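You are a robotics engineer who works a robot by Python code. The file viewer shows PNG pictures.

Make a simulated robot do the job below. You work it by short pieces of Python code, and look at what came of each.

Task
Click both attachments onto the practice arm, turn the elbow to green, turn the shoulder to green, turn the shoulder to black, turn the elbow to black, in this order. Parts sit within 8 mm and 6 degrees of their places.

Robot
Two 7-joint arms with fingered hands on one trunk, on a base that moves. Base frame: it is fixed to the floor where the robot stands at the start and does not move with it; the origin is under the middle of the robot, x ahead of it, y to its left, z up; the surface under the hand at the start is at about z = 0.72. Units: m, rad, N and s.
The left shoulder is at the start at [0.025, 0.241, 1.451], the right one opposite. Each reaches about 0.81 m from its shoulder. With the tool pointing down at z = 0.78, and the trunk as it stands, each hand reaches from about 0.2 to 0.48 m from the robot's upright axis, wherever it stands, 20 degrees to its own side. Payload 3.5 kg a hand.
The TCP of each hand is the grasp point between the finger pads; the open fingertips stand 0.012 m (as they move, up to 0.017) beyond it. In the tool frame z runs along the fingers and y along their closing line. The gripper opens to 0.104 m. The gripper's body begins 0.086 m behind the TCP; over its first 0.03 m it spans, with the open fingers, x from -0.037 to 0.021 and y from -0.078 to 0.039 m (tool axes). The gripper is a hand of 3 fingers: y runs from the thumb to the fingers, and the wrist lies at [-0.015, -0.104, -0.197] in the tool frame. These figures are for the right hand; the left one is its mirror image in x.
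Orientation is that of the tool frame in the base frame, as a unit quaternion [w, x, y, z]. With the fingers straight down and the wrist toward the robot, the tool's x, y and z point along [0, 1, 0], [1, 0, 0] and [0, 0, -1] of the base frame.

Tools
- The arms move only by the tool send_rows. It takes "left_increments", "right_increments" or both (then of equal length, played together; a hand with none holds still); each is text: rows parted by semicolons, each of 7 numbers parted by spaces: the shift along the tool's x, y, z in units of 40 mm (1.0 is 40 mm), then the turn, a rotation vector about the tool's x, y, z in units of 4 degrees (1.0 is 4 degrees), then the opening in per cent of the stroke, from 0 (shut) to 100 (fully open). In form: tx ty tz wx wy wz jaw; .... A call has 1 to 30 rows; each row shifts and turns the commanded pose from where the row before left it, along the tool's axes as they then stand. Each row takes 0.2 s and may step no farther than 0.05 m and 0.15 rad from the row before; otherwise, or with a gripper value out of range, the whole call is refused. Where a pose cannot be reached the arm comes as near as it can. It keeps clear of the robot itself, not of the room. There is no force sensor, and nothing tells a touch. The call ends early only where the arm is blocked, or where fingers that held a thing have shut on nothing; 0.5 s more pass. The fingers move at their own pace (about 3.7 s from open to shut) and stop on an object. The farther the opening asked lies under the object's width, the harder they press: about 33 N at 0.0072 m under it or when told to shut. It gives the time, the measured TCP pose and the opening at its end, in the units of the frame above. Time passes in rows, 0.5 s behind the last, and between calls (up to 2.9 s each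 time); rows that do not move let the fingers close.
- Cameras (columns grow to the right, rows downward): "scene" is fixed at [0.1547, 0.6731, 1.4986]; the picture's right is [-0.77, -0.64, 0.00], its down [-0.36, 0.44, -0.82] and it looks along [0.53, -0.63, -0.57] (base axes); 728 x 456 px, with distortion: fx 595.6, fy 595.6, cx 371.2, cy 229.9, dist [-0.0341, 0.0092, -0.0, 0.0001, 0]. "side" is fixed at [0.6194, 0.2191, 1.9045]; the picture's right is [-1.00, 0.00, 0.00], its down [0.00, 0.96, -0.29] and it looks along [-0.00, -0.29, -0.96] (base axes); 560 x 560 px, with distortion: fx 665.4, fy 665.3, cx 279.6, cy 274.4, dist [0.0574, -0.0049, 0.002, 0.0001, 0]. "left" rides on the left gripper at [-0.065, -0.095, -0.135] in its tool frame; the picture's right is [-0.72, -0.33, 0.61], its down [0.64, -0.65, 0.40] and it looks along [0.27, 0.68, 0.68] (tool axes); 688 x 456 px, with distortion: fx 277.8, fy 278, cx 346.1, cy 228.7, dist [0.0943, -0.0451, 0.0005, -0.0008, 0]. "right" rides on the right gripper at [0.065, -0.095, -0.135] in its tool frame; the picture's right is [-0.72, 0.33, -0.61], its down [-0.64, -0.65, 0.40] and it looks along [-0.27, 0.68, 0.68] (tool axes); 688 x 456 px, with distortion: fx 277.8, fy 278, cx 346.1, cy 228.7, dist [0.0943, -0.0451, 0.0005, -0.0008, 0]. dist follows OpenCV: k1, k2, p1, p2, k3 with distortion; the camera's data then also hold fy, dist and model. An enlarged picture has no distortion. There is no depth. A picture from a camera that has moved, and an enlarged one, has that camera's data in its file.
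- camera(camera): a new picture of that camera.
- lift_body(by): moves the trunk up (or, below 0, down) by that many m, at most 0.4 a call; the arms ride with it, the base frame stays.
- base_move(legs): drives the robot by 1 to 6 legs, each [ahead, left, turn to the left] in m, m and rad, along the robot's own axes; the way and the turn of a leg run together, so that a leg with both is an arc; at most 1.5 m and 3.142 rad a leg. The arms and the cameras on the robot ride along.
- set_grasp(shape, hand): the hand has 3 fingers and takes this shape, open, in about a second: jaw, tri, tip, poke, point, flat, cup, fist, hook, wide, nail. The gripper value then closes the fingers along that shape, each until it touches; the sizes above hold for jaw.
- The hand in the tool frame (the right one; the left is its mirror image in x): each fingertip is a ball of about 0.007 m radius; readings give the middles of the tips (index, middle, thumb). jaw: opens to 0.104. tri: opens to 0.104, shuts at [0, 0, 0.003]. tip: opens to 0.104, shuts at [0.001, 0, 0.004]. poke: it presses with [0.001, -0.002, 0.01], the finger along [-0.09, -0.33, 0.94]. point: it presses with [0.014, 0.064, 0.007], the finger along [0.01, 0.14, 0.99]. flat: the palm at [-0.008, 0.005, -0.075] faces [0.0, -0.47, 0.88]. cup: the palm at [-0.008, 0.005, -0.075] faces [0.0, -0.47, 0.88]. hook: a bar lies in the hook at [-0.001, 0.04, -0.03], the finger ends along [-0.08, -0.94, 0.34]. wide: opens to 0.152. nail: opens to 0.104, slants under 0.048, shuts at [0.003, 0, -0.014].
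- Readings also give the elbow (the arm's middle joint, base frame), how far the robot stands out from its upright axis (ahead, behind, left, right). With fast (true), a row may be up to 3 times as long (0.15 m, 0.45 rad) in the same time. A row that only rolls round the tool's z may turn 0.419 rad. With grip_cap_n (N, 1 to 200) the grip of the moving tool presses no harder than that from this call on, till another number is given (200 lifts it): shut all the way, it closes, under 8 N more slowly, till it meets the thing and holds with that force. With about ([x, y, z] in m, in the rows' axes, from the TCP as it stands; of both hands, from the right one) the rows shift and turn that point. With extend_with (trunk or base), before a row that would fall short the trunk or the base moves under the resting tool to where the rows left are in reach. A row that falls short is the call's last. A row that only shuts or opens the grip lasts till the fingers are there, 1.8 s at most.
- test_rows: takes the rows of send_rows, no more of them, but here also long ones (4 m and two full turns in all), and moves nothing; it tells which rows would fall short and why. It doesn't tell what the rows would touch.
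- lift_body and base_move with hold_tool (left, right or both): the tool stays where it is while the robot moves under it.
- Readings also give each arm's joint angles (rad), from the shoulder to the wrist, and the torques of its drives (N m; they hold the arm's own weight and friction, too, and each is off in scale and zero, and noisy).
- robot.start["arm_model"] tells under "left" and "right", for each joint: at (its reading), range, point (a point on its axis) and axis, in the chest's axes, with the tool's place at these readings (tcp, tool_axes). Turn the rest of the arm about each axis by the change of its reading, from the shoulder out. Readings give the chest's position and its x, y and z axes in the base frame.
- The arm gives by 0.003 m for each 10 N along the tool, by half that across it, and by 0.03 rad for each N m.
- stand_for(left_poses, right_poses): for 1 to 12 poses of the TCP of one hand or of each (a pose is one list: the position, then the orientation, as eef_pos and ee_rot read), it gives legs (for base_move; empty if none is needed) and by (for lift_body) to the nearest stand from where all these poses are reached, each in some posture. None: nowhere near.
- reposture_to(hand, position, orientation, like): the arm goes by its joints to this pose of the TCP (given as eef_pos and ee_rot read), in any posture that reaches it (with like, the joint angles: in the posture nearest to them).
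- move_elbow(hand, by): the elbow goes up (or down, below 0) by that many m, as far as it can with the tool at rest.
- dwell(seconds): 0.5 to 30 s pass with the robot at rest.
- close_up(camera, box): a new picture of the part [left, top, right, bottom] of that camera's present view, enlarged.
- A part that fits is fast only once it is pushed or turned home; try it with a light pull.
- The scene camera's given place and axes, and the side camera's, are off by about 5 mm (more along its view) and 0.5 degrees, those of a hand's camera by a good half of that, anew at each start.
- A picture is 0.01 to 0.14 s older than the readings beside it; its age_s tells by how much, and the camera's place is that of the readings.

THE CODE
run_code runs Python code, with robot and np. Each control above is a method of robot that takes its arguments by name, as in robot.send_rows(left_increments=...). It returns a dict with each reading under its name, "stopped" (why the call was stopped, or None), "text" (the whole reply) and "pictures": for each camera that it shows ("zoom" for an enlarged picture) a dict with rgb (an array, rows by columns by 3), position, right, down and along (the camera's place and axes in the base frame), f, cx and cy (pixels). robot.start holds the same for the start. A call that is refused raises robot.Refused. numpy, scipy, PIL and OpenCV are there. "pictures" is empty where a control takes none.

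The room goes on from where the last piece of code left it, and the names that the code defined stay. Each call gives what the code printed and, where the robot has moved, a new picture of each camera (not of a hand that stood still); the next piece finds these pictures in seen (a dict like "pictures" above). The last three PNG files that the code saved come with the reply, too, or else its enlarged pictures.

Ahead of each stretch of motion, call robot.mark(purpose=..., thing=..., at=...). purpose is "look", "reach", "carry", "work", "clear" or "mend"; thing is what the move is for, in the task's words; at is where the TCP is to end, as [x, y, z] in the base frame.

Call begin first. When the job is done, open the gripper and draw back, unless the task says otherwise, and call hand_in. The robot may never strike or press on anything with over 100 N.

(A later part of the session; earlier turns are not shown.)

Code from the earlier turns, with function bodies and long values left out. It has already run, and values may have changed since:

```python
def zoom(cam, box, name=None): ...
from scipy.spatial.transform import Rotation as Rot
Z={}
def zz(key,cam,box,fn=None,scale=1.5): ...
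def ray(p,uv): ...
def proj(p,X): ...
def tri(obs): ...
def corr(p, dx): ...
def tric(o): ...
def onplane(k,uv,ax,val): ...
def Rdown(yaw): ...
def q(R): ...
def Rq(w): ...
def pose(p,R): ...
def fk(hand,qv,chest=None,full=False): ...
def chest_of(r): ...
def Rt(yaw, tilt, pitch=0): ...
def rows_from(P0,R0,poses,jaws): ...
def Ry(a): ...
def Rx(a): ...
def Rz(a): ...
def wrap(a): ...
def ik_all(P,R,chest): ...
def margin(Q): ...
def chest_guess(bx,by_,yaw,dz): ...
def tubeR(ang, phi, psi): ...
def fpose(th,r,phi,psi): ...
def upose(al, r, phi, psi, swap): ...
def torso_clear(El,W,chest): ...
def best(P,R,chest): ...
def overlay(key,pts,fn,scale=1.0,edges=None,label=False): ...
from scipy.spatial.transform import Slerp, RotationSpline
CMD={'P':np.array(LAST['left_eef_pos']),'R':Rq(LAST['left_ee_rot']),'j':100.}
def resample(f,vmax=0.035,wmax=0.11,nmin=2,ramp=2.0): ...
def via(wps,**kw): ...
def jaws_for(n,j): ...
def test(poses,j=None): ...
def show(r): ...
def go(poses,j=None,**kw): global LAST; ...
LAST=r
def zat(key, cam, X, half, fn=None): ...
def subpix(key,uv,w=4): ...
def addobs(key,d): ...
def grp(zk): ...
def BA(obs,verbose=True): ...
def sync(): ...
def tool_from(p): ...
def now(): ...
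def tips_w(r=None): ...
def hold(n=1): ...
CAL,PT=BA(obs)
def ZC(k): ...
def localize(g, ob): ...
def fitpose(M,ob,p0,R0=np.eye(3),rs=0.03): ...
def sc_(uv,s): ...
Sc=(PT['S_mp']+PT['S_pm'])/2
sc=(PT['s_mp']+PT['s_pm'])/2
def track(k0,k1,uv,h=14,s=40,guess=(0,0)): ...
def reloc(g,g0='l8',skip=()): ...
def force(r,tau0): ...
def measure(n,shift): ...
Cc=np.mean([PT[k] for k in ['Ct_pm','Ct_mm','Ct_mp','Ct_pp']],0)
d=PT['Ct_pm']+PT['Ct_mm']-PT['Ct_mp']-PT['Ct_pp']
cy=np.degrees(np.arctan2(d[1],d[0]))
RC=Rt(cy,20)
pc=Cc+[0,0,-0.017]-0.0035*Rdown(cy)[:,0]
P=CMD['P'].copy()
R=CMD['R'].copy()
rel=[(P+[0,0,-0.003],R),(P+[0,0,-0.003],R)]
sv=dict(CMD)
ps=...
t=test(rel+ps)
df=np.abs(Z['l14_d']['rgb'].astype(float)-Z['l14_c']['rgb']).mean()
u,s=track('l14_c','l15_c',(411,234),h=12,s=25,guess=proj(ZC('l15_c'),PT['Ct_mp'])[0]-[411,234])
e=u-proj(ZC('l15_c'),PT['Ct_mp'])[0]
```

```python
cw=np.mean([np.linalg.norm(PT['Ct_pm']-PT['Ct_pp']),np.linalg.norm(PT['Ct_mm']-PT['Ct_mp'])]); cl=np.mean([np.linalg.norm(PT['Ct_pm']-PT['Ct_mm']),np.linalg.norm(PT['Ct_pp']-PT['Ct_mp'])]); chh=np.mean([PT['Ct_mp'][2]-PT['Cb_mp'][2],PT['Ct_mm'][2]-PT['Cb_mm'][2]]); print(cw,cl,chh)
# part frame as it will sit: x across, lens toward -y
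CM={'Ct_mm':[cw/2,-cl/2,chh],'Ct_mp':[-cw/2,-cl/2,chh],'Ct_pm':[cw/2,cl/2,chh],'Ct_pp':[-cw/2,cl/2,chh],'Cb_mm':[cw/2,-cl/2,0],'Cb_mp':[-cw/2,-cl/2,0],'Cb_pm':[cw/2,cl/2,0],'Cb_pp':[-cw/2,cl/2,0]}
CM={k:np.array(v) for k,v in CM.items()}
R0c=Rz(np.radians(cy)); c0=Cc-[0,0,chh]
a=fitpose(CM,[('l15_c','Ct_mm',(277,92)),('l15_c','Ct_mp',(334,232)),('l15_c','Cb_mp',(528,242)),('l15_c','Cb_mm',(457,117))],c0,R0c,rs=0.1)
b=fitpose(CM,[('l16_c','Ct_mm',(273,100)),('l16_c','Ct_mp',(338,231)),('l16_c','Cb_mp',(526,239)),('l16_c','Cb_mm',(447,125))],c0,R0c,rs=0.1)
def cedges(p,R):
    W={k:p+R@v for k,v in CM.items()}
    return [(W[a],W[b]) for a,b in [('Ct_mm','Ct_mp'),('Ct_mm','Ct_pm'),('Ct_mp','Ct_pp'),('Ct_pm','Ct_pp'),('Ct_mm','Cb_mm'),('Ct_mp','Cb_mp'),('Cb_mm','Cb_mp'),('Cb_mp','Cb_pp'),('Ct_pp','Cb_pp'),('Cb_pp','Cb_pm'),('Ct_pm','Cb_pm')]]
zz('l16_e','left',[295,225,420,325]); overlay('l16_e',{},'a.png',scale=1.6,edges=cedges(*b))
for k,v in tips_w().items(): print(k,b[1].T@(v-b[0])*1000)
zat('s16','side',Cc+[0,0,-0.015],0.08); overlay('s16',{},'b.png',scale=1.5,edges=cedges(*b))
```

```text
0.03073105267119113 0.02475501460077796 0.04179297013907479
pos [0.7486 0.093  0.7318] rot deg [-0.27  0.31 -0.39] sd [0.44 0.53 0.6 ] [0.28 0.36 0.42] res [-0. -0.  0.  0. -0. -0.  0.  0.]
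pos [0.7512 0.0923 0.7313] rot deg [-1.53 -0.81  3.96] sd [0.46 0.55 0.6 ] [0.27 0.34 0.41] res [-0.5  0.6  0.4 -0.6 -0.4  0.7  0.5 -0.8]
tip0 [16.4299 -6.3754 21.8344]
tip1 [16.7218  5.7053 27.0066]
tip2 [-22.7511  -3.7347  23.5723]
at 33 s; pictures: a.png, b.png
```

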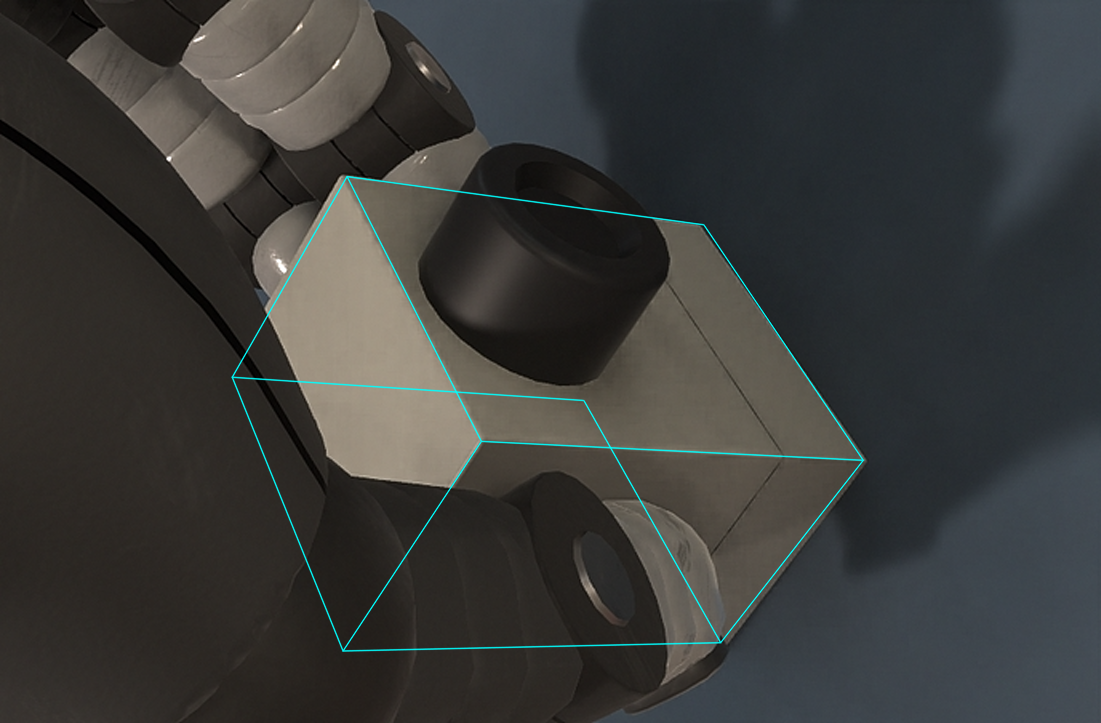

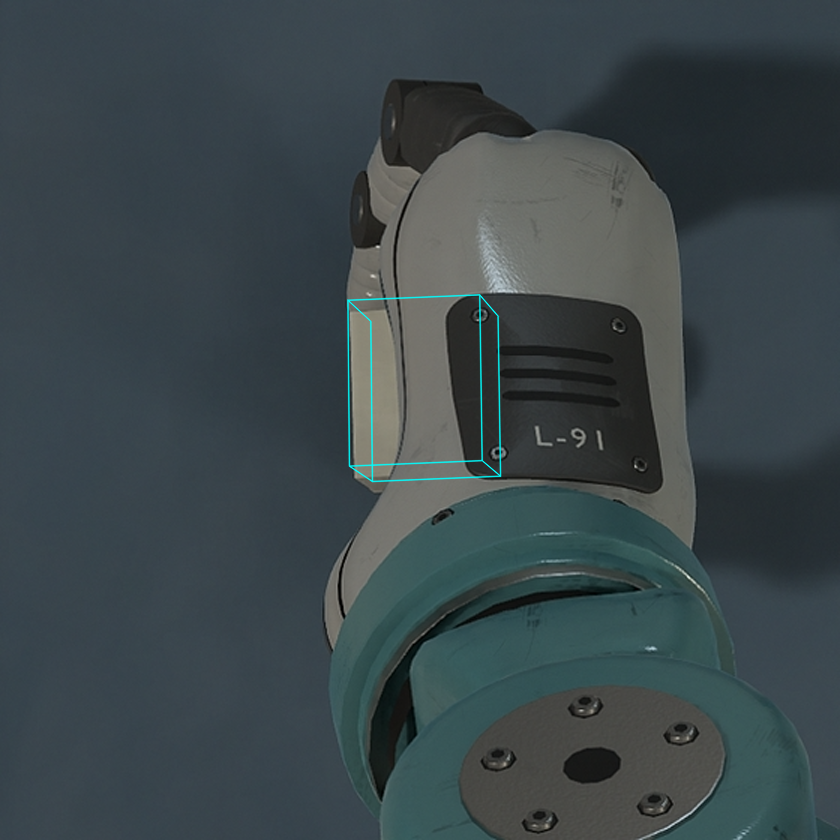

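```python
Rm=Rq(LAST['left_ee_rot']); Pm=np.array([0.746,0.0932,0.7578])
Rp=Rot.from_rotvec(np.radians([-1.26,-1.1,4.35])).as_matrix()@R0c; pp=np.array([0.7507,0.0941,0.7322])
R_tp=Rm.T@Rp; p_tp=Rm.T@(pp-Pm)
RA=Rz(np.radians(0.75)); AX=RA[:,0]
RT=RA@R_tp.T; hov=np.array([sc[0],sc[1],0.9385])-RT@p_tp
print(hov,RT)
hovc=hov-[0.001,-0.001,0]
robot.mark(purpose='carry',thing='camera attachment',at=[float(hov[0]),float(hov[1]),0.943])
ps=via([([0.744,0.09,0.84],Rt(-88,20)),([0.715,0.06,0.95],Rt(-66,20)),([0.63,-0.02,1.005],Rt(-30,20)),(hovc+[0.006,0.005,0.028],Rz(-0.03)@RT),(hovc,RT)])
t=test(ps+[(hovc+[0,0,-0.03],RT)]);print(len(ps),t)
if 'every row' in t:
    r=go(ps); print(now()[0])
    zz('l17_a','left',[290,225,440,365]); overlay('l17_a',PT,'a.png',scale=1.6,label=True)
    zat('l17_b','left',[0.53,-0.12,0.748],0.09); overlay('l17_b',PT,'b.png',scale=1.5,label=True)
    zz('s17_a','side',[290,215,380,305]); overlay('s17_a',PT,'c.png',scale=2,label=True)
```

```text
[ 0.5374 -0.0835  0.9642] [[ 0.0591  0.9983  0.0001]
 [ 0.9445 -0.056   0.3238]
 [ 0.3232 -0.019  -0.9461]]
19 every row is in reach
left fingertips at the last pose, as now bent (base frame): [[0.556, -0.085, 0.93], [0.557, -0.073, 0.935], [0.517, -0.082, 0.932]]
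t 37.2 stopped None P [ 0.5381 -0.0824  0.9647] err mm [1.7 0.1 0.5] rot err deg [-0.25  0.27  0.48] w 0.0201
 q [1.714, 0.576, -1.82, 2.152, 1.031, -1.909, 1.925] tau [8.49, 1.09, 5.36, -0.09, -0.53, -0.4, -0.01] elbow [0.5541, 0.1199, 1.219] 
 tips [[-0.0056, 0.0179, 0.0037], [0.0112, 0.019, 0.0044], [0.0019, -0.0209, 0.0031]] chest [0.1101, -0.0629, 1.2226]
[ 0.5376 -0.0829  0.9652]
l17_a S_mp [627.7  24.1]
l17_a s_pm [445.5 168.2]
l17_a s_mm [477.8 216.2]
l17_a s_mp [458.  241.1]
l17_a s_pp [431.3 191.5]
l17_a Ct_pm [285.4 100.7]
l17_a Ct_mm [301.5 133. ]
l17_a Ct_mp [274.3 171.3]
l17_a Ct_pp [259.7 138.4]
l17_a Cb_mp [332.5 175.8]
l17_a Cb_mm [360.3 139.6]
l17_a Cb_pp [316.4 143.6]
l17_a B1 [225.5 243.2]
l17_a B2 [218.7 293.6]
l17_a F1 [253.1 253.7]
l17_a F2 [246.4 306.7]
l17_a B2b [251.8 293.7]
l17_a scr_mp [647.6 355.1]
l17_a LB_pp [669.1 345.8]
l17_a mat_pp [143.2 109.3]
l17_b S_pm [97.8 28.6]
l17_b S_mm [142.5  65.8]
l17_b S_mp [ 99.1 119.1]
l17_b S_pp [64.  78.7]
l17_b scr_mp [114.4 373.8]
l17_b LB_pp [130.9 366.7]
l17_b LB_mp [175.2 424.3]
l17_b LB_mm [290.5 322.7]
l17_b LB_pm [234.2 266.8]
l17_b LP_mp [418.5 205.5]
l17_b LP_pp [378.9 175.8]
l17_b LS_mp [245.9 246.2]
l17_b cl_mp [274.1 422.5]
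l17_b cl_mm [627.5 136. ]
s17_a S_pm [234.3  54. ]
s17_a S_mm [298.6  53.6]
s17_a S_mp [300.8 113.7]
s17_a S_pp [234.5 114.3]
s17_a s_pm [248.4 320.5]
s17_a s_mm [305.3 319.4]
s17_a s_mp [306.5 350.2]
s17_a s_pp [248.7 351.1]
s17_a scr_mm [180.3   3.9]
s17_a LB_mm [309.2 519. ]
s17_a LB_pm [206.  520.3]
s17_a LP_pm [230.4  15.4]
s17_a LP_mm [283.   14.9]
s17_a LP_mp [296.  303.3]
s17_a LP_pp [241.  303.6]
s17_a LS_mp [195.6 486.7]
s17_a cl_mm [359.3 140.1]
at 37 s; pictures: scene, left, side, a.png, b.png, c.png
```

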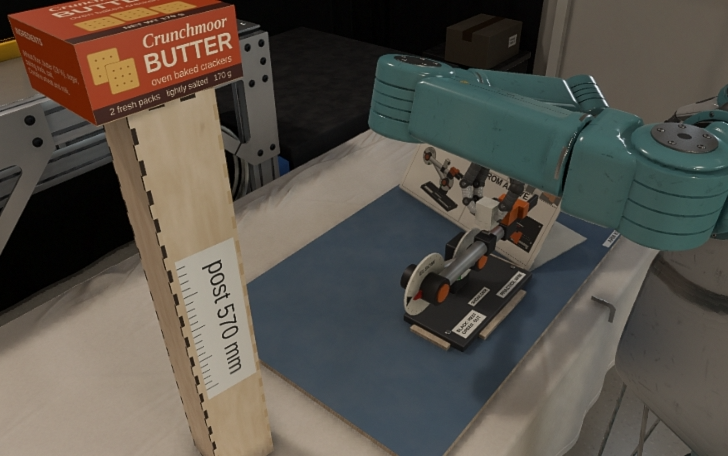

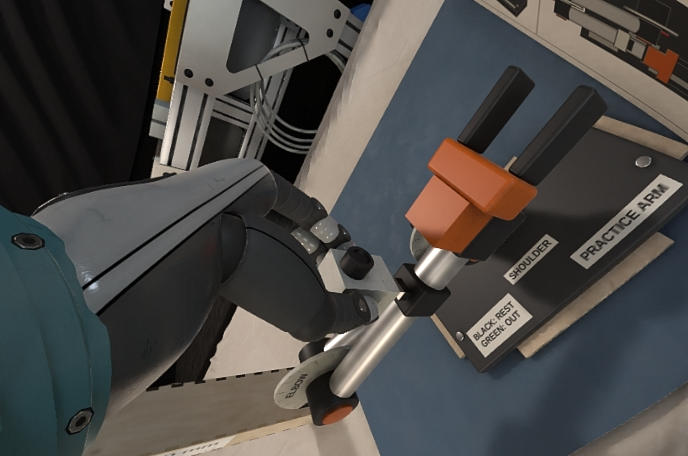

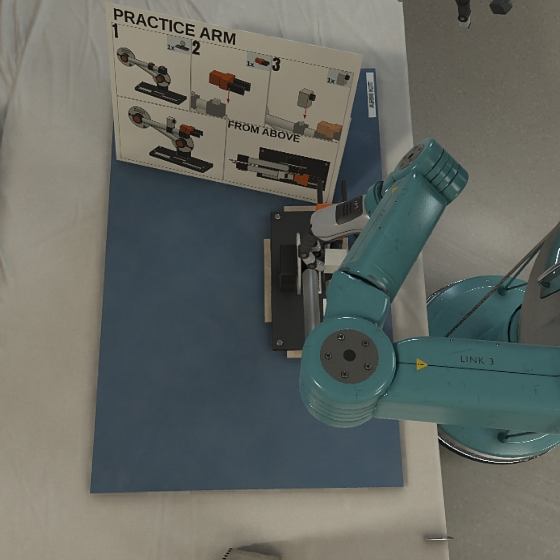

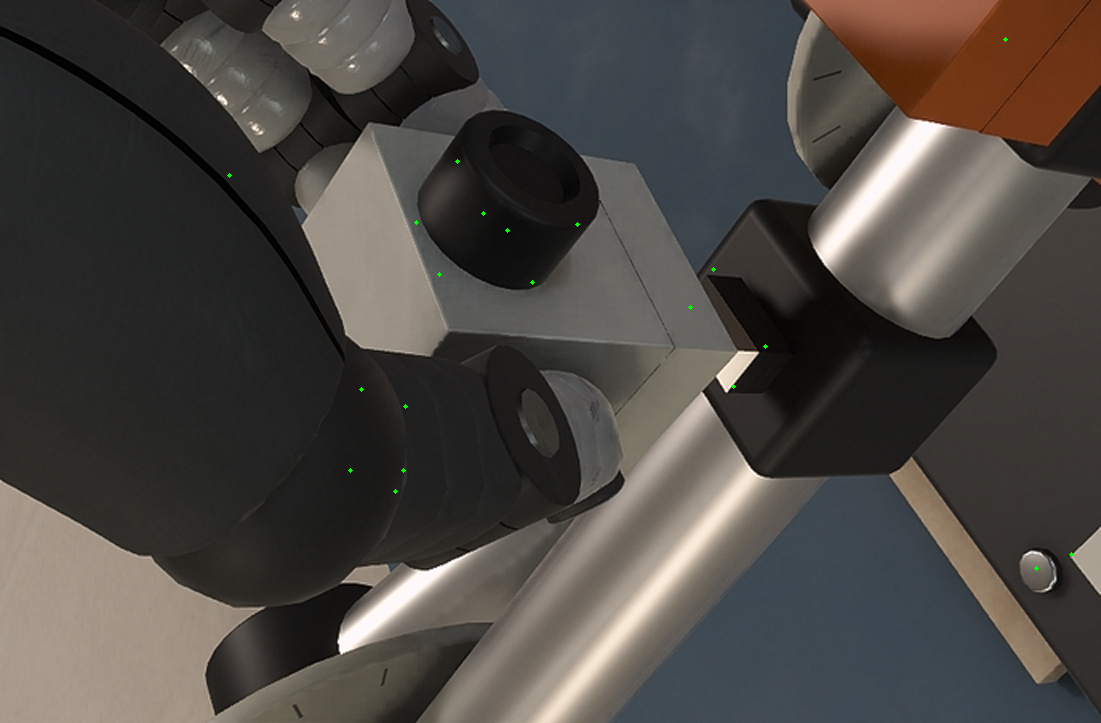

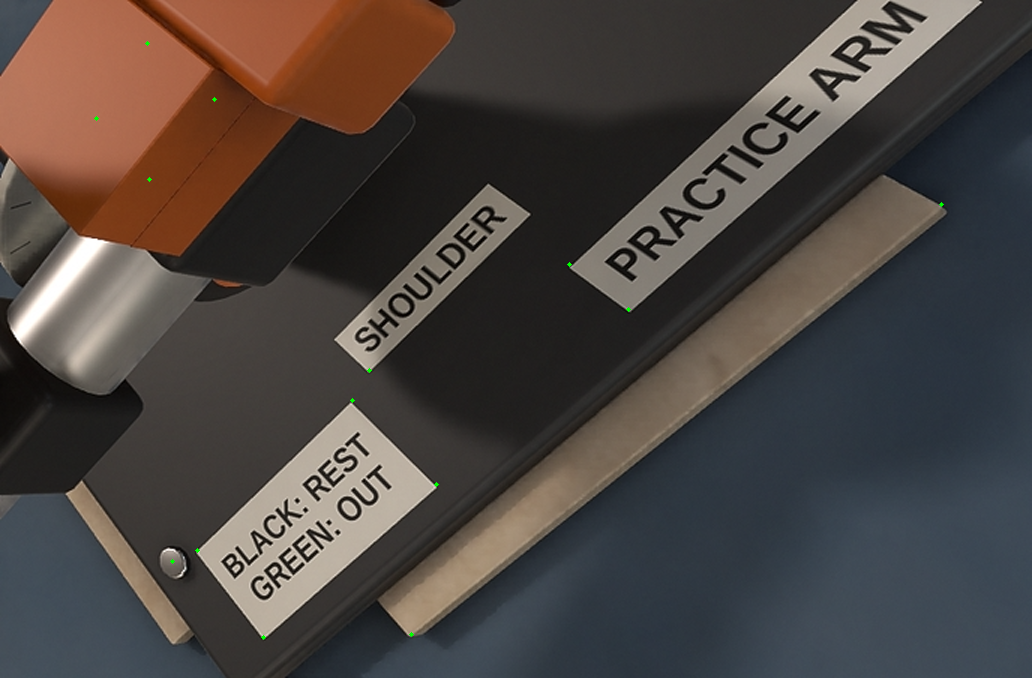

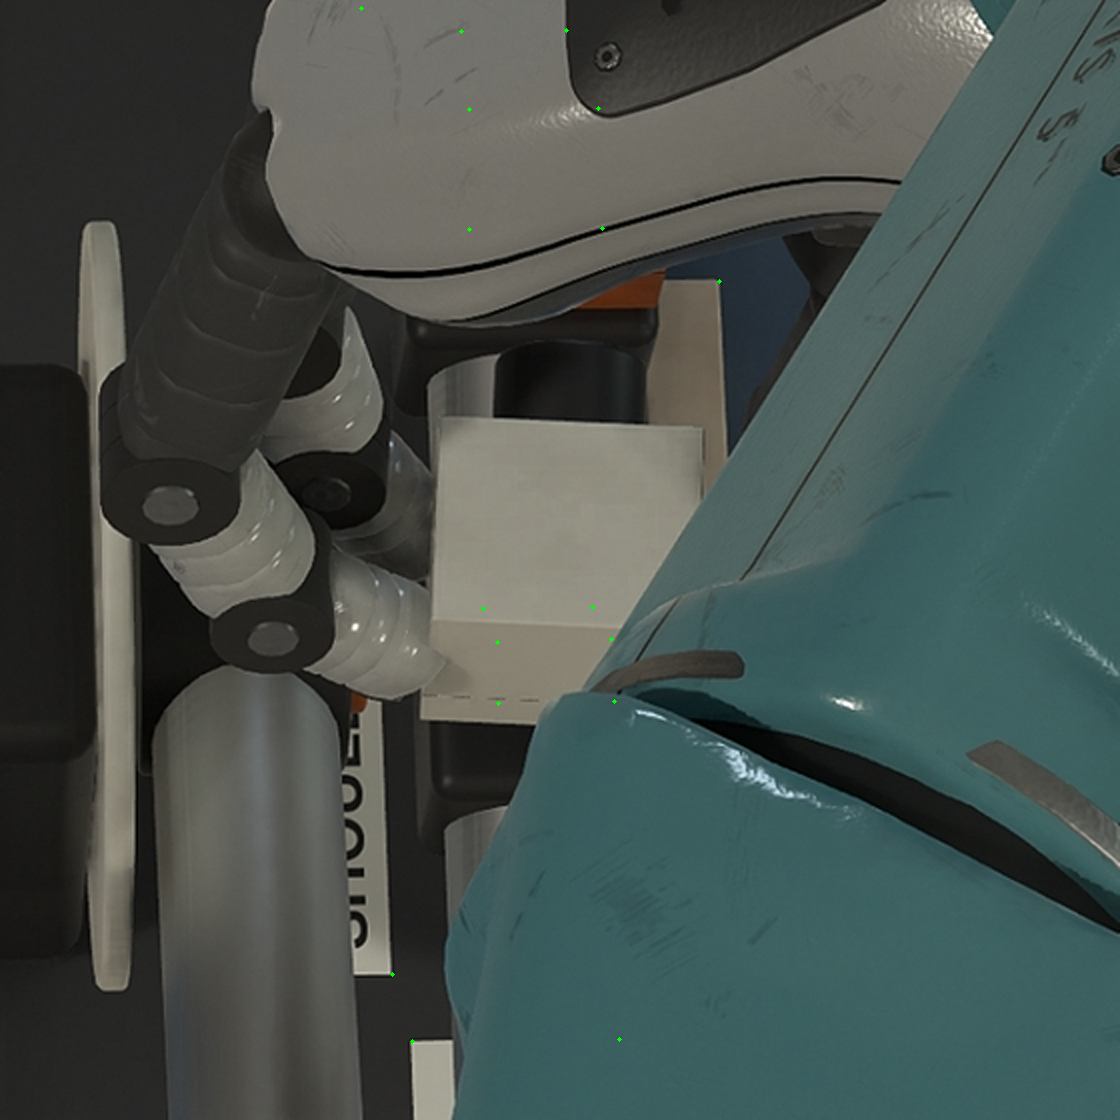

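```python
zz('c17_a','scene',[440,188,530,254]); overlay('c17_a',{k:PT[k] for k in PT if k.startswith('s_')},'a.png',scale=1.6,label=True)
```

```text
c17_a s_pm [353.2 289.8]
c17_a s_mm [403.6 309.8]
c17_a s_mp [386.9 324.8]
c17_a s_pp [336.3 307.5]
at 37 s; pictures: a.png
```

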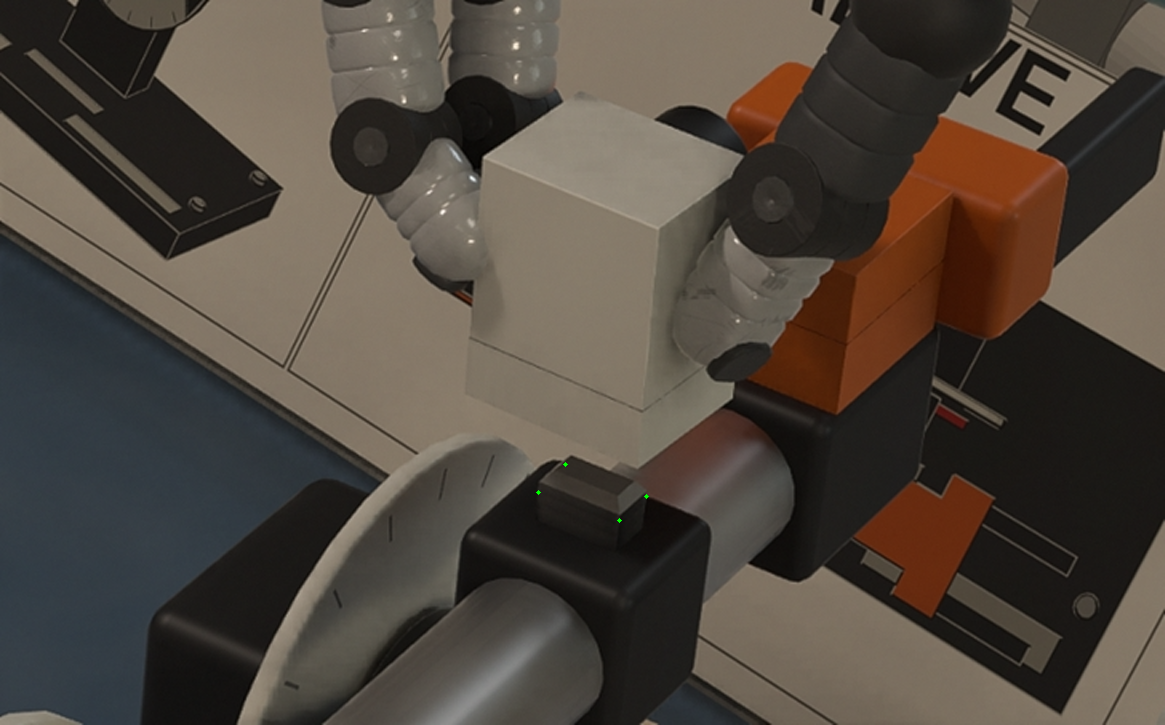

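```python
loc17=[('l17_a',k,sc_(uv,1.6)) for k,uv in {'s_mm':(758,351),'s_mp':(726,391),'s_pm':(708,275)}.items()]+[('l17_b',k,sc_(uv,1.5)) for k,uv in {'LB_pp':(198,552),'LB_mp':(264,639),'LB_mm':(437,487),'LB_pm':(352,404),'LS_mp':(369,372),'LP_pp':(570,268),'LP_mp':(629,312)}.items()]
localize('l17',[(z,PT[k],uv) for z,k,uv in loc17])
ob17=[('c17_a',k,sc_(uv,1.6)) for k,uv in {'Ct_mm':(581,92),'Ct_pm':(483,158),'Ct_pp':(657,229),'Cb_pm':(466,393),'Cb_pp':(637,468),'Cb_mp':(733,398)}.items()]+[('s17_a',k,sc_(uv,2)) for k,uv in {'Ct_mm':(442,418),'Ct_mp':(702,428),'Ct_pm':(433,619),'Cb_pm':(421,719)}.items()]
ob17l=[('l17_a',k,sc_(uv,1.6)) for k,uv in {'Ct_mm':(371,123),'Ct_mp':(447,332),'Cb_mp':(739,351),'Cb_mm':(635,164)}.items()]
for o in (ob17,ob17l,ob17+ob17l):
    cp,cR=fitpose(CM,o,np.array([sc[0],sc[1],0.9385]),RA,rs=0.2); print('off',(cp-sc)*1000)
print('stud base',onplane('c17_a',sc_((619,546),1.6),0,PT['s_mp'][0]),tric([('c17_a',sc_((619,546),1.6)),('l17_a',sc_((762,393),1.6))]))
```

```text
l17 [ 0.0016 -0.0006  0.0002  0.     -0.0039  0.0001] res [ 0.6  0.3  0.8  0.1 -0.2 -0.5 -0.9  0.7 -0.6  0.6 -0.4  0.4 -0.1 -0.6  0.3  0.2 -0.3 -0.9  0.  -0.3]
pos [ 0.5376 -0.0801  0.9403] rot deg [-0.73  2.03 -4.35] sd [0.15 0.2  0.16] [0.27 0.24 0.29] res [-1.4  0.1 -0.8  0.1 -0.1  0.  -0.1  0.8 -0.3 -0.1 -1.4 -0.2  0.1 -1.   1.5 -0.2  0.4 -0.5  1.3 -1.1]
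off [ 1.4634 -0.8205 16.576 ]
pos [ 0.5372 -0.0805  0.9396] rot deg [-1.21  1.96 -4.62] sd [0.57 0.46 0.66] [0.39 0.3  0.46] res [-1.   0.1  0.8 -0.1 -0.8  0.   1.1  0. ]
off [ 1.1072 -1.2241 15.9507]
pos [ 0.5375 -0.0803  0.9399] rot deg [-0.77  2.01 -4.7 ] sd [0.1  0.12 0.09] [0.19 0.16 0.2 ] res [-0.4  1.2 -0.3  1.1 -0.   1.4  0.4  1.7 -0.3  1.2 -0.8  1.2  0.8 -1.5  2.1  0.1  0.4 -1.   1.2 -1.7 -1.7 -1.5 -0.3 -1.8 -2.7 -0.2 -0.3 -0.1]
off [ 1.3726 -1.0096 16.181 ]
stud base [ 0.529  -0.0764  0.9183] (array([ 0.5286, -0.0761,  0.9183]), array([0.0004, 0.0004]))
at 37 s; pictures: none, as the robot has not moved
```

```python
def correct(cp,cR,tp,tR,Pact):
    dR=tR@cR.T; newP=tp+dR@(Pact-cp)
    return CMD['P']+newP-Pact, dR@CMD['R']
P=CMD['P'].copy();R=CMD['R'].copy()
Pn,Rn=correct(np.array([0.5375,-0.0802,0.9401]),cR,np.array([sc[0],sc[1],0.9283]),RA,np.array([0.5379,-0.0827,0.965]))
sl=Slerp([0,1],Rot.from_matrix([R,Rn])); d=Pn-P
ps=[(P+d*[a,a,b],sl(a).as_matrix()) for a,b in ((0.35,0.2),(0.8,0.5),(1,0.8),(1,1))]
r=go(ps); print(now()[0])
cp17,cR17=cp,cR
def measc(n,pg,Rg,s=8):
    zz('c%s_a'%n,'scene',[440,188,530,254]); zz('s%s_a'%n,'side',[290,215,380,305]); zz('l%s_a'%n,'left',[290,225,440,365])
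    o=[]
    for k,nm,uv in ob17:
        k1=k.replace('17',str(n))
        u,sr=track(k,k1,uv,h=8,s=s,guess=proj(ZC(k1),pg+Rg@CM[nm])[0]-uv)
        print(k1,nm,u.round(1),round(float(sr),2))
        if sr>0.8:o.append((k1,nm,u))
    p,R=fitpose(CM,o,pg,RA,rs=0.1); print('off',(p-sc)*1000)
    ed=cedges(p,R)
    overlay('c%s_a'%n,{**{k:p+R@v for k,v in CM.items()},**{k:PT[k] for k in PT if k.startswith('s_')}},'a.png',scale=1.6);overlay('s%s_a'%n,{k:p+R@v for k,v in CM.items()},'b.png',scale=1.5);overlay('l%s_a'%n,{},'c.png',scale=1.6)
    return p,R
cp,cR=measc(18,np.array([sc[0],sc[1],0.9285]),RA)
```

```text
t 38.4 stopped None P [ 0.5367 -0.082   0.9545] err mm [ 2.3 -0.1  2.2] rot err deg [-0.05  0.35  0.3 ] w 0.0203
 q [1.791, 0.497, -1.951, 2.112, 1.101, -1.869, 2.068] tau [9.02, -0.01, 4.95, -0.71, -0.37, -0.49, 0.05] elbow [0.5504, 0.1004, 1.2372] 
 tips [[-0.0056, 0.0179, 0.0037], [0.0112, 0.019, 0.0044], [0.0015, -0.021, 0.0034]] chest [0.1111, -0.0627, 1.2201]
[ 0.5359 -0.0832  0.9539]
c18_a Ct_mm [364.4 103.9] 0.72
c18_a Ct_pm [307.2 142.5] 0.98
c18_a Ct_pp [421.  186.8] 0.98
c18_a Cb_pm [287.6 299. ] -0.03
c18_a Cb_pp [401.8 333.1] 0.95
c18_a Cb_mp [453.2 288.7] 0.92
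s18_a Ct_mm [221.5 225.6] 0.88
s18_a Ct_mp [363.8 218.9] 0.4
s18_a Ct_pm [227.  325.6] 0.98
s18_a Cb_pm [214.3 376.4] 0.93
pos [ 0.5369 -0.0801  0.9286] rot deg [0.4  0.14 0.47] sd [0.18 0.22 0.21] [0.29 0.26 0.38] res [-0.8  0.5  0.1  0.1 -0.4  0.5 -1.1 -0.8  0.5 -0.3 -0.2 -0.8  1.4 -0.3]
off [ 0.7715 -0.7998  4.9016]
at 38 s; pictures: scene, left, side, a.png, b.png, c.png
```

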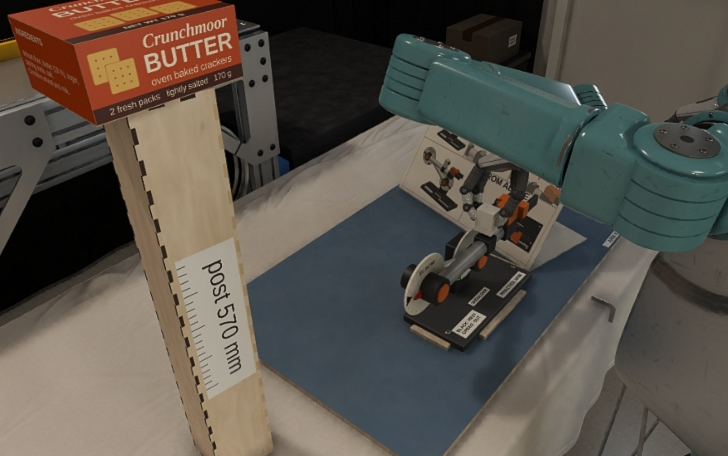

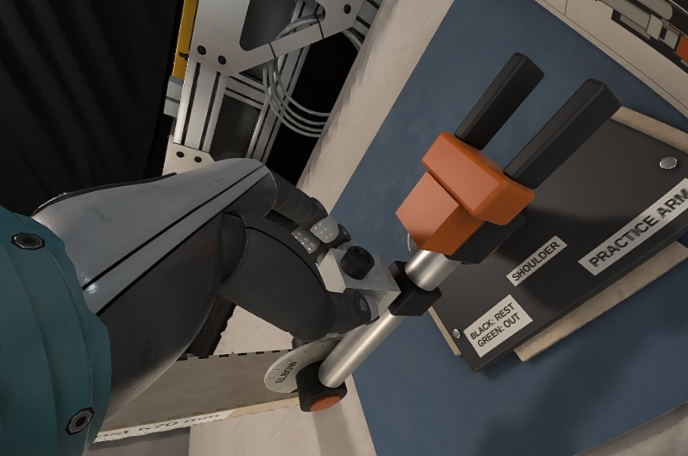

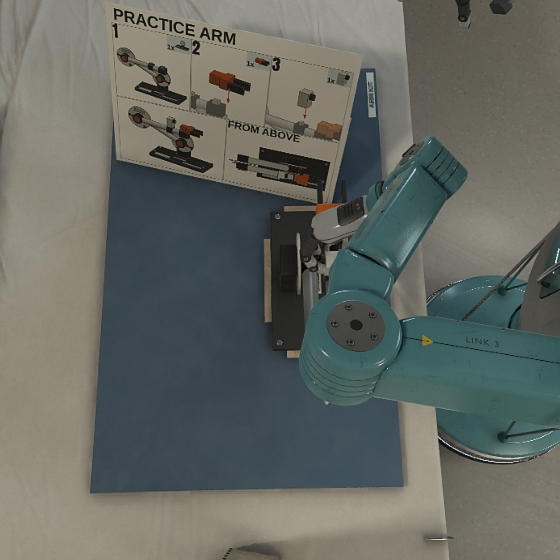

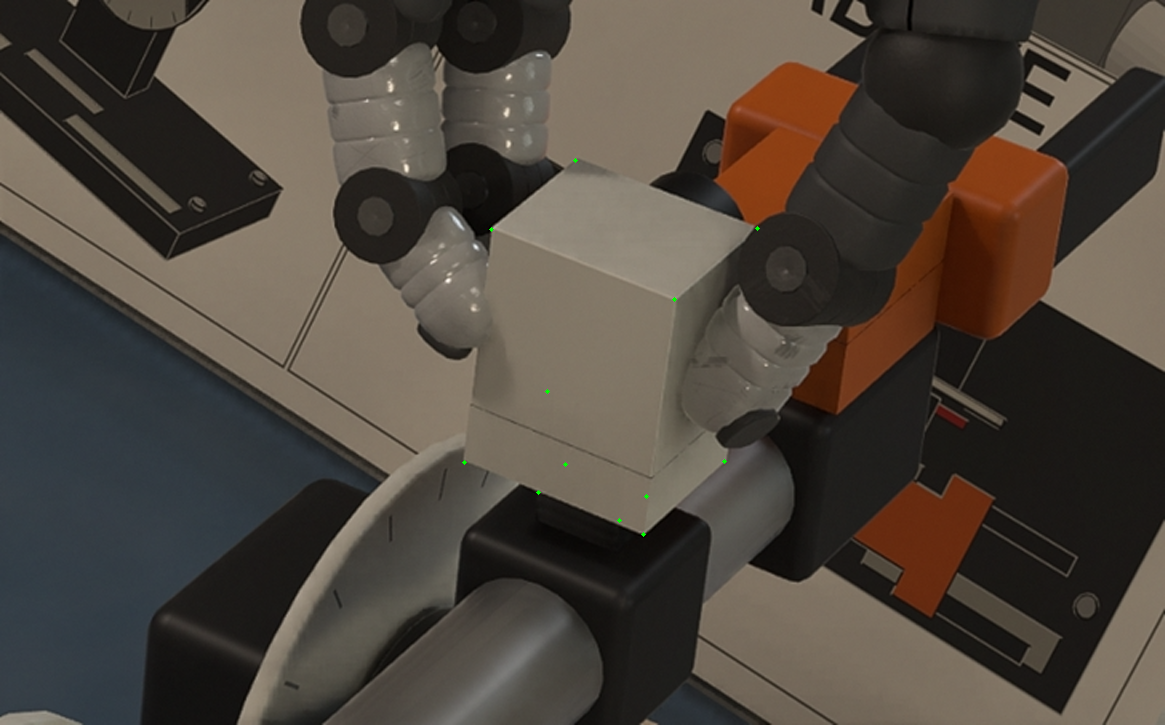

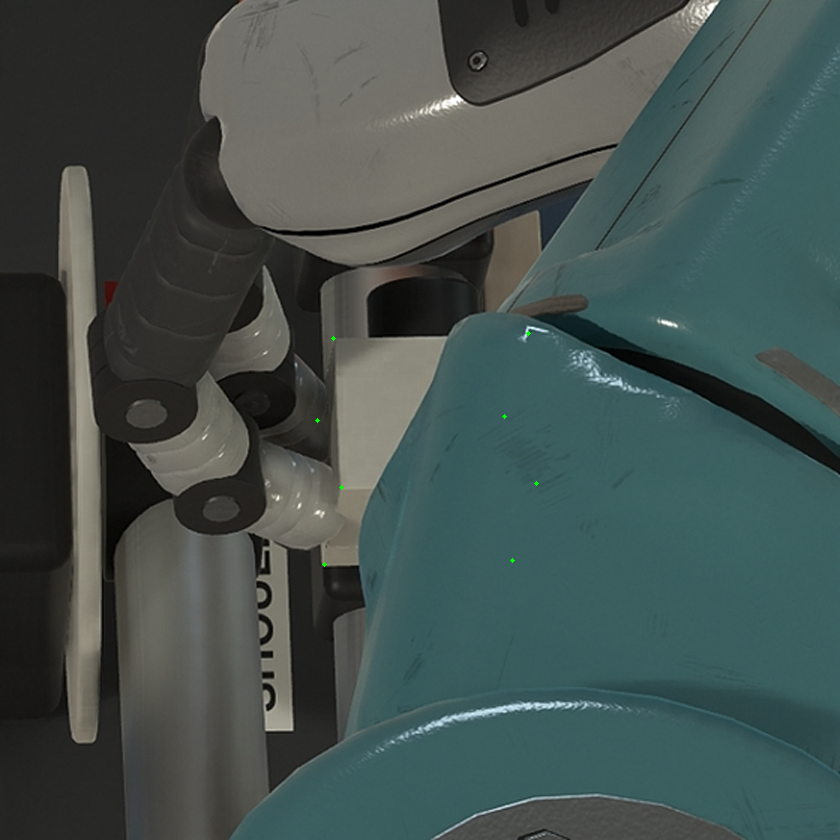

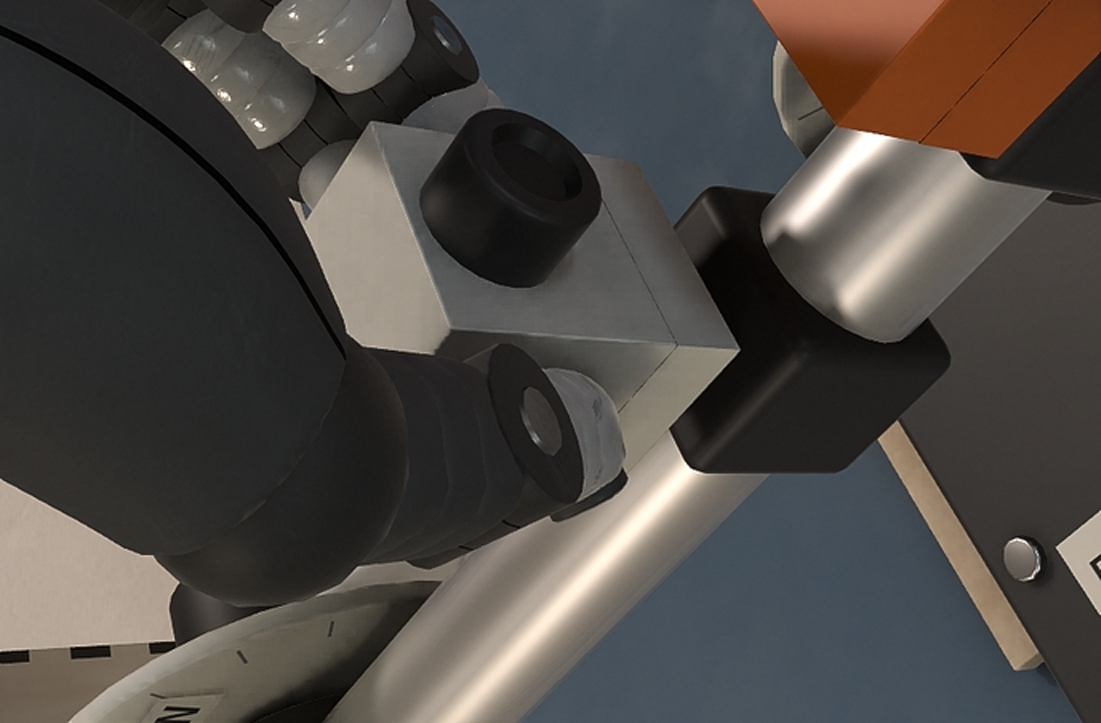

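```python
P=CMD['P'].copy();R=CMD['R']
robot.mark(purpose='work',thing='click camera attachment onto the practice arm',at=[float(P[0]),float(P[1]),float(P[2]-0.012)])
tau0=np.array(LAST['left_joint torques'])
r=go([(P+[-0.0008,0.0008,-dz],R) for dz in (0.0015,0.004,0.007,0.010,0.0125)]); print(now()[0]); print('force on hand',force(r,tau0))
cp,cR=measc(19,np.array([sc[0],sc[1],0.918]),RA,s=12)
```

```text
t 39.8 stopped None P [ 0.5359 -0.0823  0.9409] err mm [ 2.3 -1.2  1.1] rot err deg [-0.05  0.19  0.27] w 0.0203
 q [1.866, 0.447, -2.084, 2.101, 1.14, -1.759, 2.129] tau [7.89, 0.94, 4.25, -0.87, -0.39, -0.23, 0.17] elbow [0.5465, 0.0855, 1.2521] 
 tips [[-0.0056, 0.0179, 0.0037], [0.0112, 0.019, 0.0044], [0.0015, -0.021, 0.0034]] chest [0.111, -0.0627, 1.2203]
[ 0.5342 -0.0817  0.9418]
force on hand [-1.5562 -0.1259  4.0177]
c19_a Ct_mm [359.6 146.9] 0.69
c19_a Ct_pm [302.3 187. ] 0.97
c19_a Ct_pp [415.1 232. ] 0.97
c19_a Cb_pm [274.6 314.3] 0.28
c19_a Cb_pp [396.7 376.1] 0.94
c19_a Cb_mp [460.4 338.3] 0.79
s19_a Ct_mm [222.  244.3] 0.88
s19_a Ct_mp [346.3 241.7] -0.1
s19_a Ct_pm [225.4 343.1] 0.98
s19_a Cb_pm [213.4 392.4] 0.96
pos [ 0.5364 -0.0794  0.9168] rot deg [ 0.03 -0.06  0.2 ] sd [0.24 0.25 0.25] [0.38 0.33 0.46] res [-0.6  0.1  0.2  0.1 -0.8 -0.1 -0.4 -0.1  0.5 -0.2  0.8 -0.4]
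off [ 0.3015 -0.1315 -6.9264]
at 40 s; pictures: scene, left, side, a.png, b.png, c.png
```

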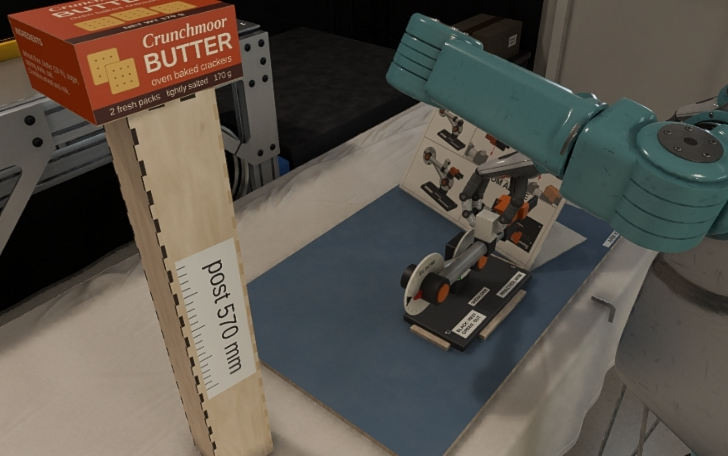

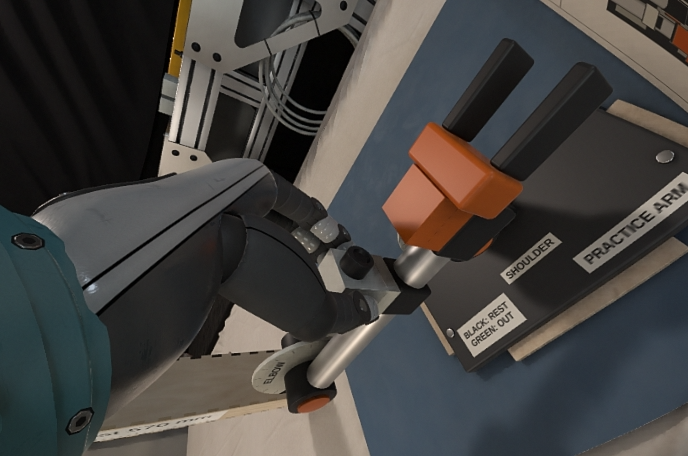

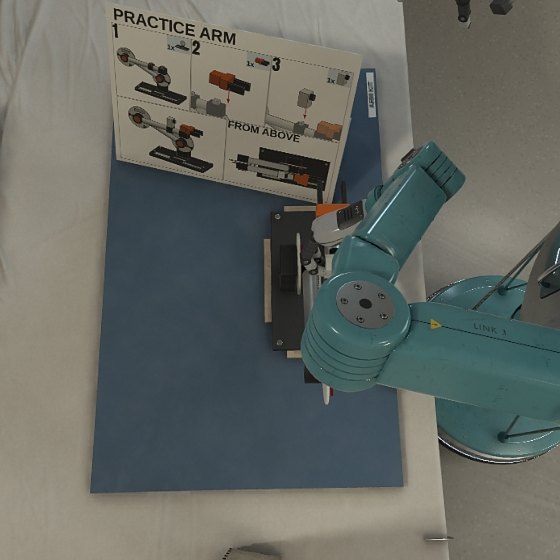

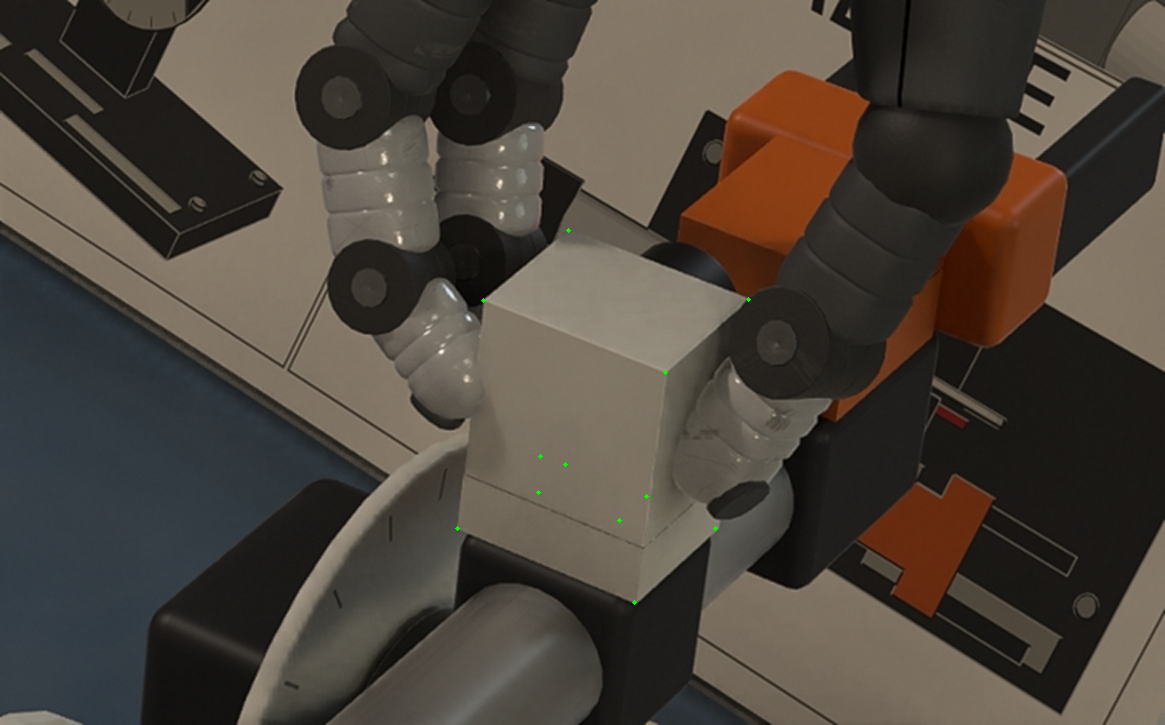

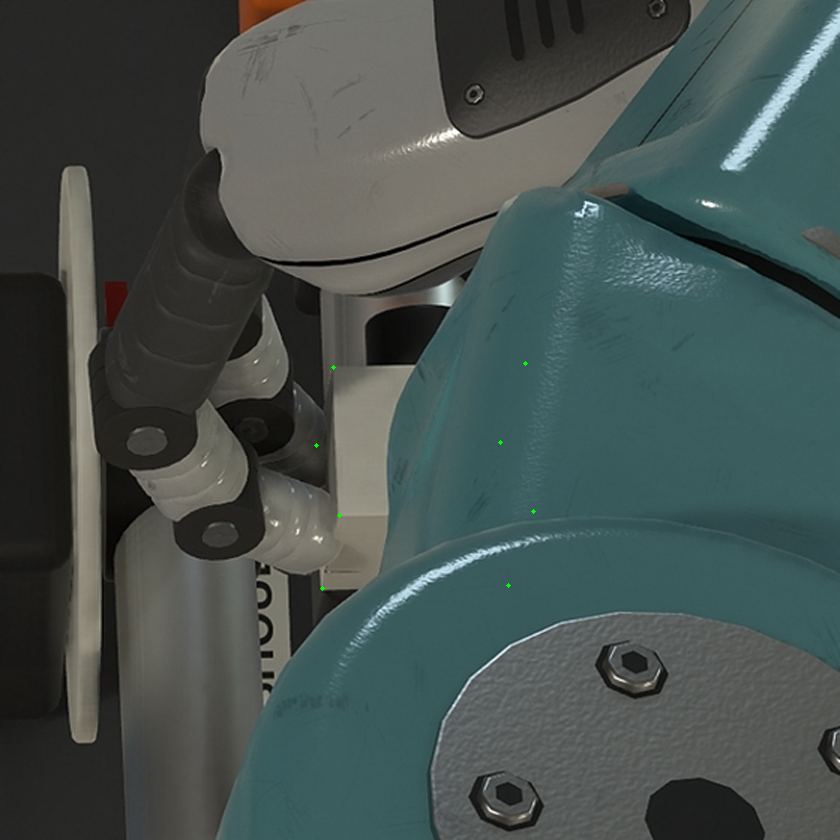

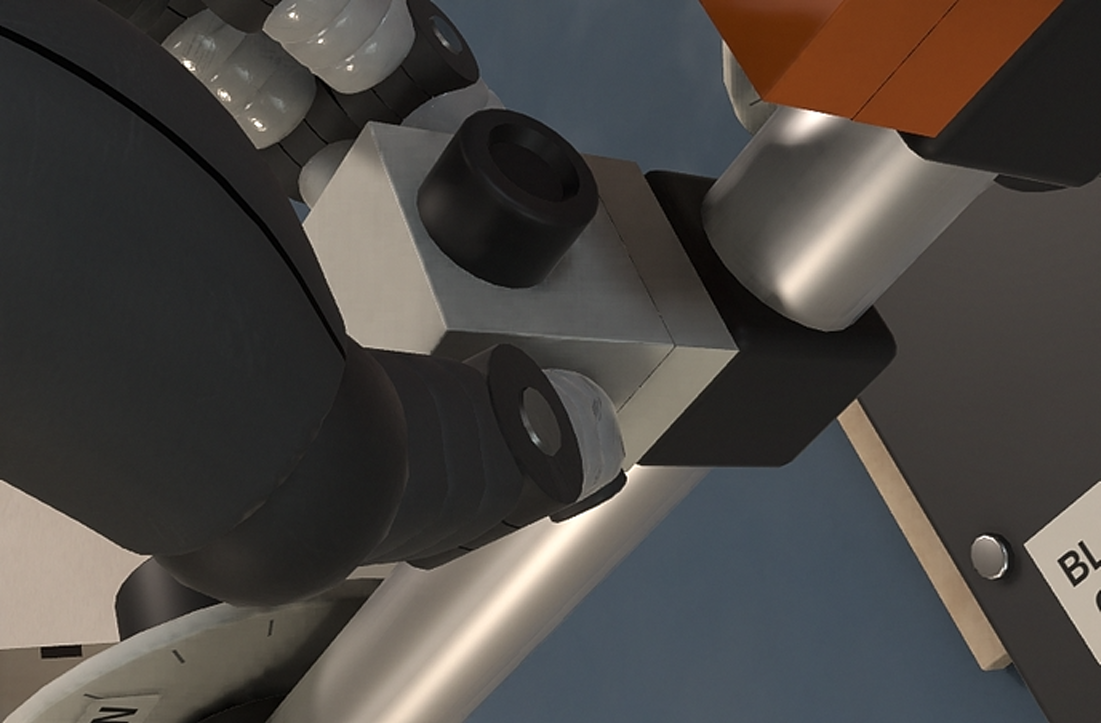

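```python
P=CMD['P'].copy();R=CMD['R']
r=go([(P+[0,0,-dz],R) for dz in (0.002,0.0045,0.0065)]); print('force on hand',force(r,tau0))
zz('c20_a','scene',[440,188,530,254],'a.png')
robot.mark(purpose='work',thing='light pull on the camera attachment',at=[float(P[0]),float(P[1]),float(P[2]+0.005)])
r=go([(P+[0,0,dz],R) for dz in (-0.003,0.001,0.004,0.0055)]); print('force on hand',force(r,tau0))
zz('c21_a','scene',[440,188,530,254],'b.png')
for uv in [(415,232),(397,376),(302,187),(318,367),(497,366),(615,215),(493,46)]:
    print(uv,track('c19_a','c20_a',uv,h=10,s=16)[0]-uv,track('c19_a','c21_a',uv,h=10,s=16)[0]-uv)
```

```text
t 40.5 stopped None P [ 0.5371 -0.082   0.9404] err mm [ 3.5 -0.9  7.1] rot err deg [-0.21  0.03  0.24] w 0.0205
 q [1.861, 0.445, -2.084, 2.098, 1.133, -1.761, 2.133] tau [4.58, 0.92, 1.51, -1.45, -0.08, 1.11, 0.1] elbow [0.549, 0.0844, 1.2526] 
 tips [[-0.0056, 0.0179, 0.0037], [0.0112, 0.0187, 0.003], [0.0015, -0.0207, 0.0031]] chest [0.1093, -0.0626, 1.2201]
force on hand [-3.6037  0.3243 16.7551]
t 41.6 stopped None P [ 0.5359 -0.0822  0.9423] err mm [ 2.3 -1.1 -3. ] rot err deg [-0.15  0.45  0.23] w 0.0204
 q [1.866, 0.452, -2.077, 2.105, 1.14, -1.763, 2.124] tau [11.22, 1.11, 6.69, -2.15, -0.84, -1.19, 0.07] elbow [0.5473, 0.0888, 1.2536] 
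 tips [[-0.0067, 0.0179, 0.0041], [0.0112, 0.018, 0.0035], [0.0007, -0.0208, 0.0028]] chest [0.1104, -0.0621, 1.2206]
force on hand [-1.8856  0.2974 -5.5683]
(415, 232) [0.0572 0.0946] [-0.0585 -1.0467]
(397, 376) [0.0086 0.071 ] [-0.0113 -1.1635]
(302, 187) [0.009  0.2519] [ 0.0246 -1.4217]
(318, 367) [ 0.0304 -0.0007] [ 0.4978 -1.2487]
(497, 366) [-0.0322  0.0169] [ 0.3599 -1.9006]
(615, 215) [ 0.0105 -0.0068] [ 0.9101 -2.1932]
(493, 46) [-0.0037 -0.0072] [-0.0366 -2.1951]
at 42 s; pictures: scene, side, a.png, b.png
```

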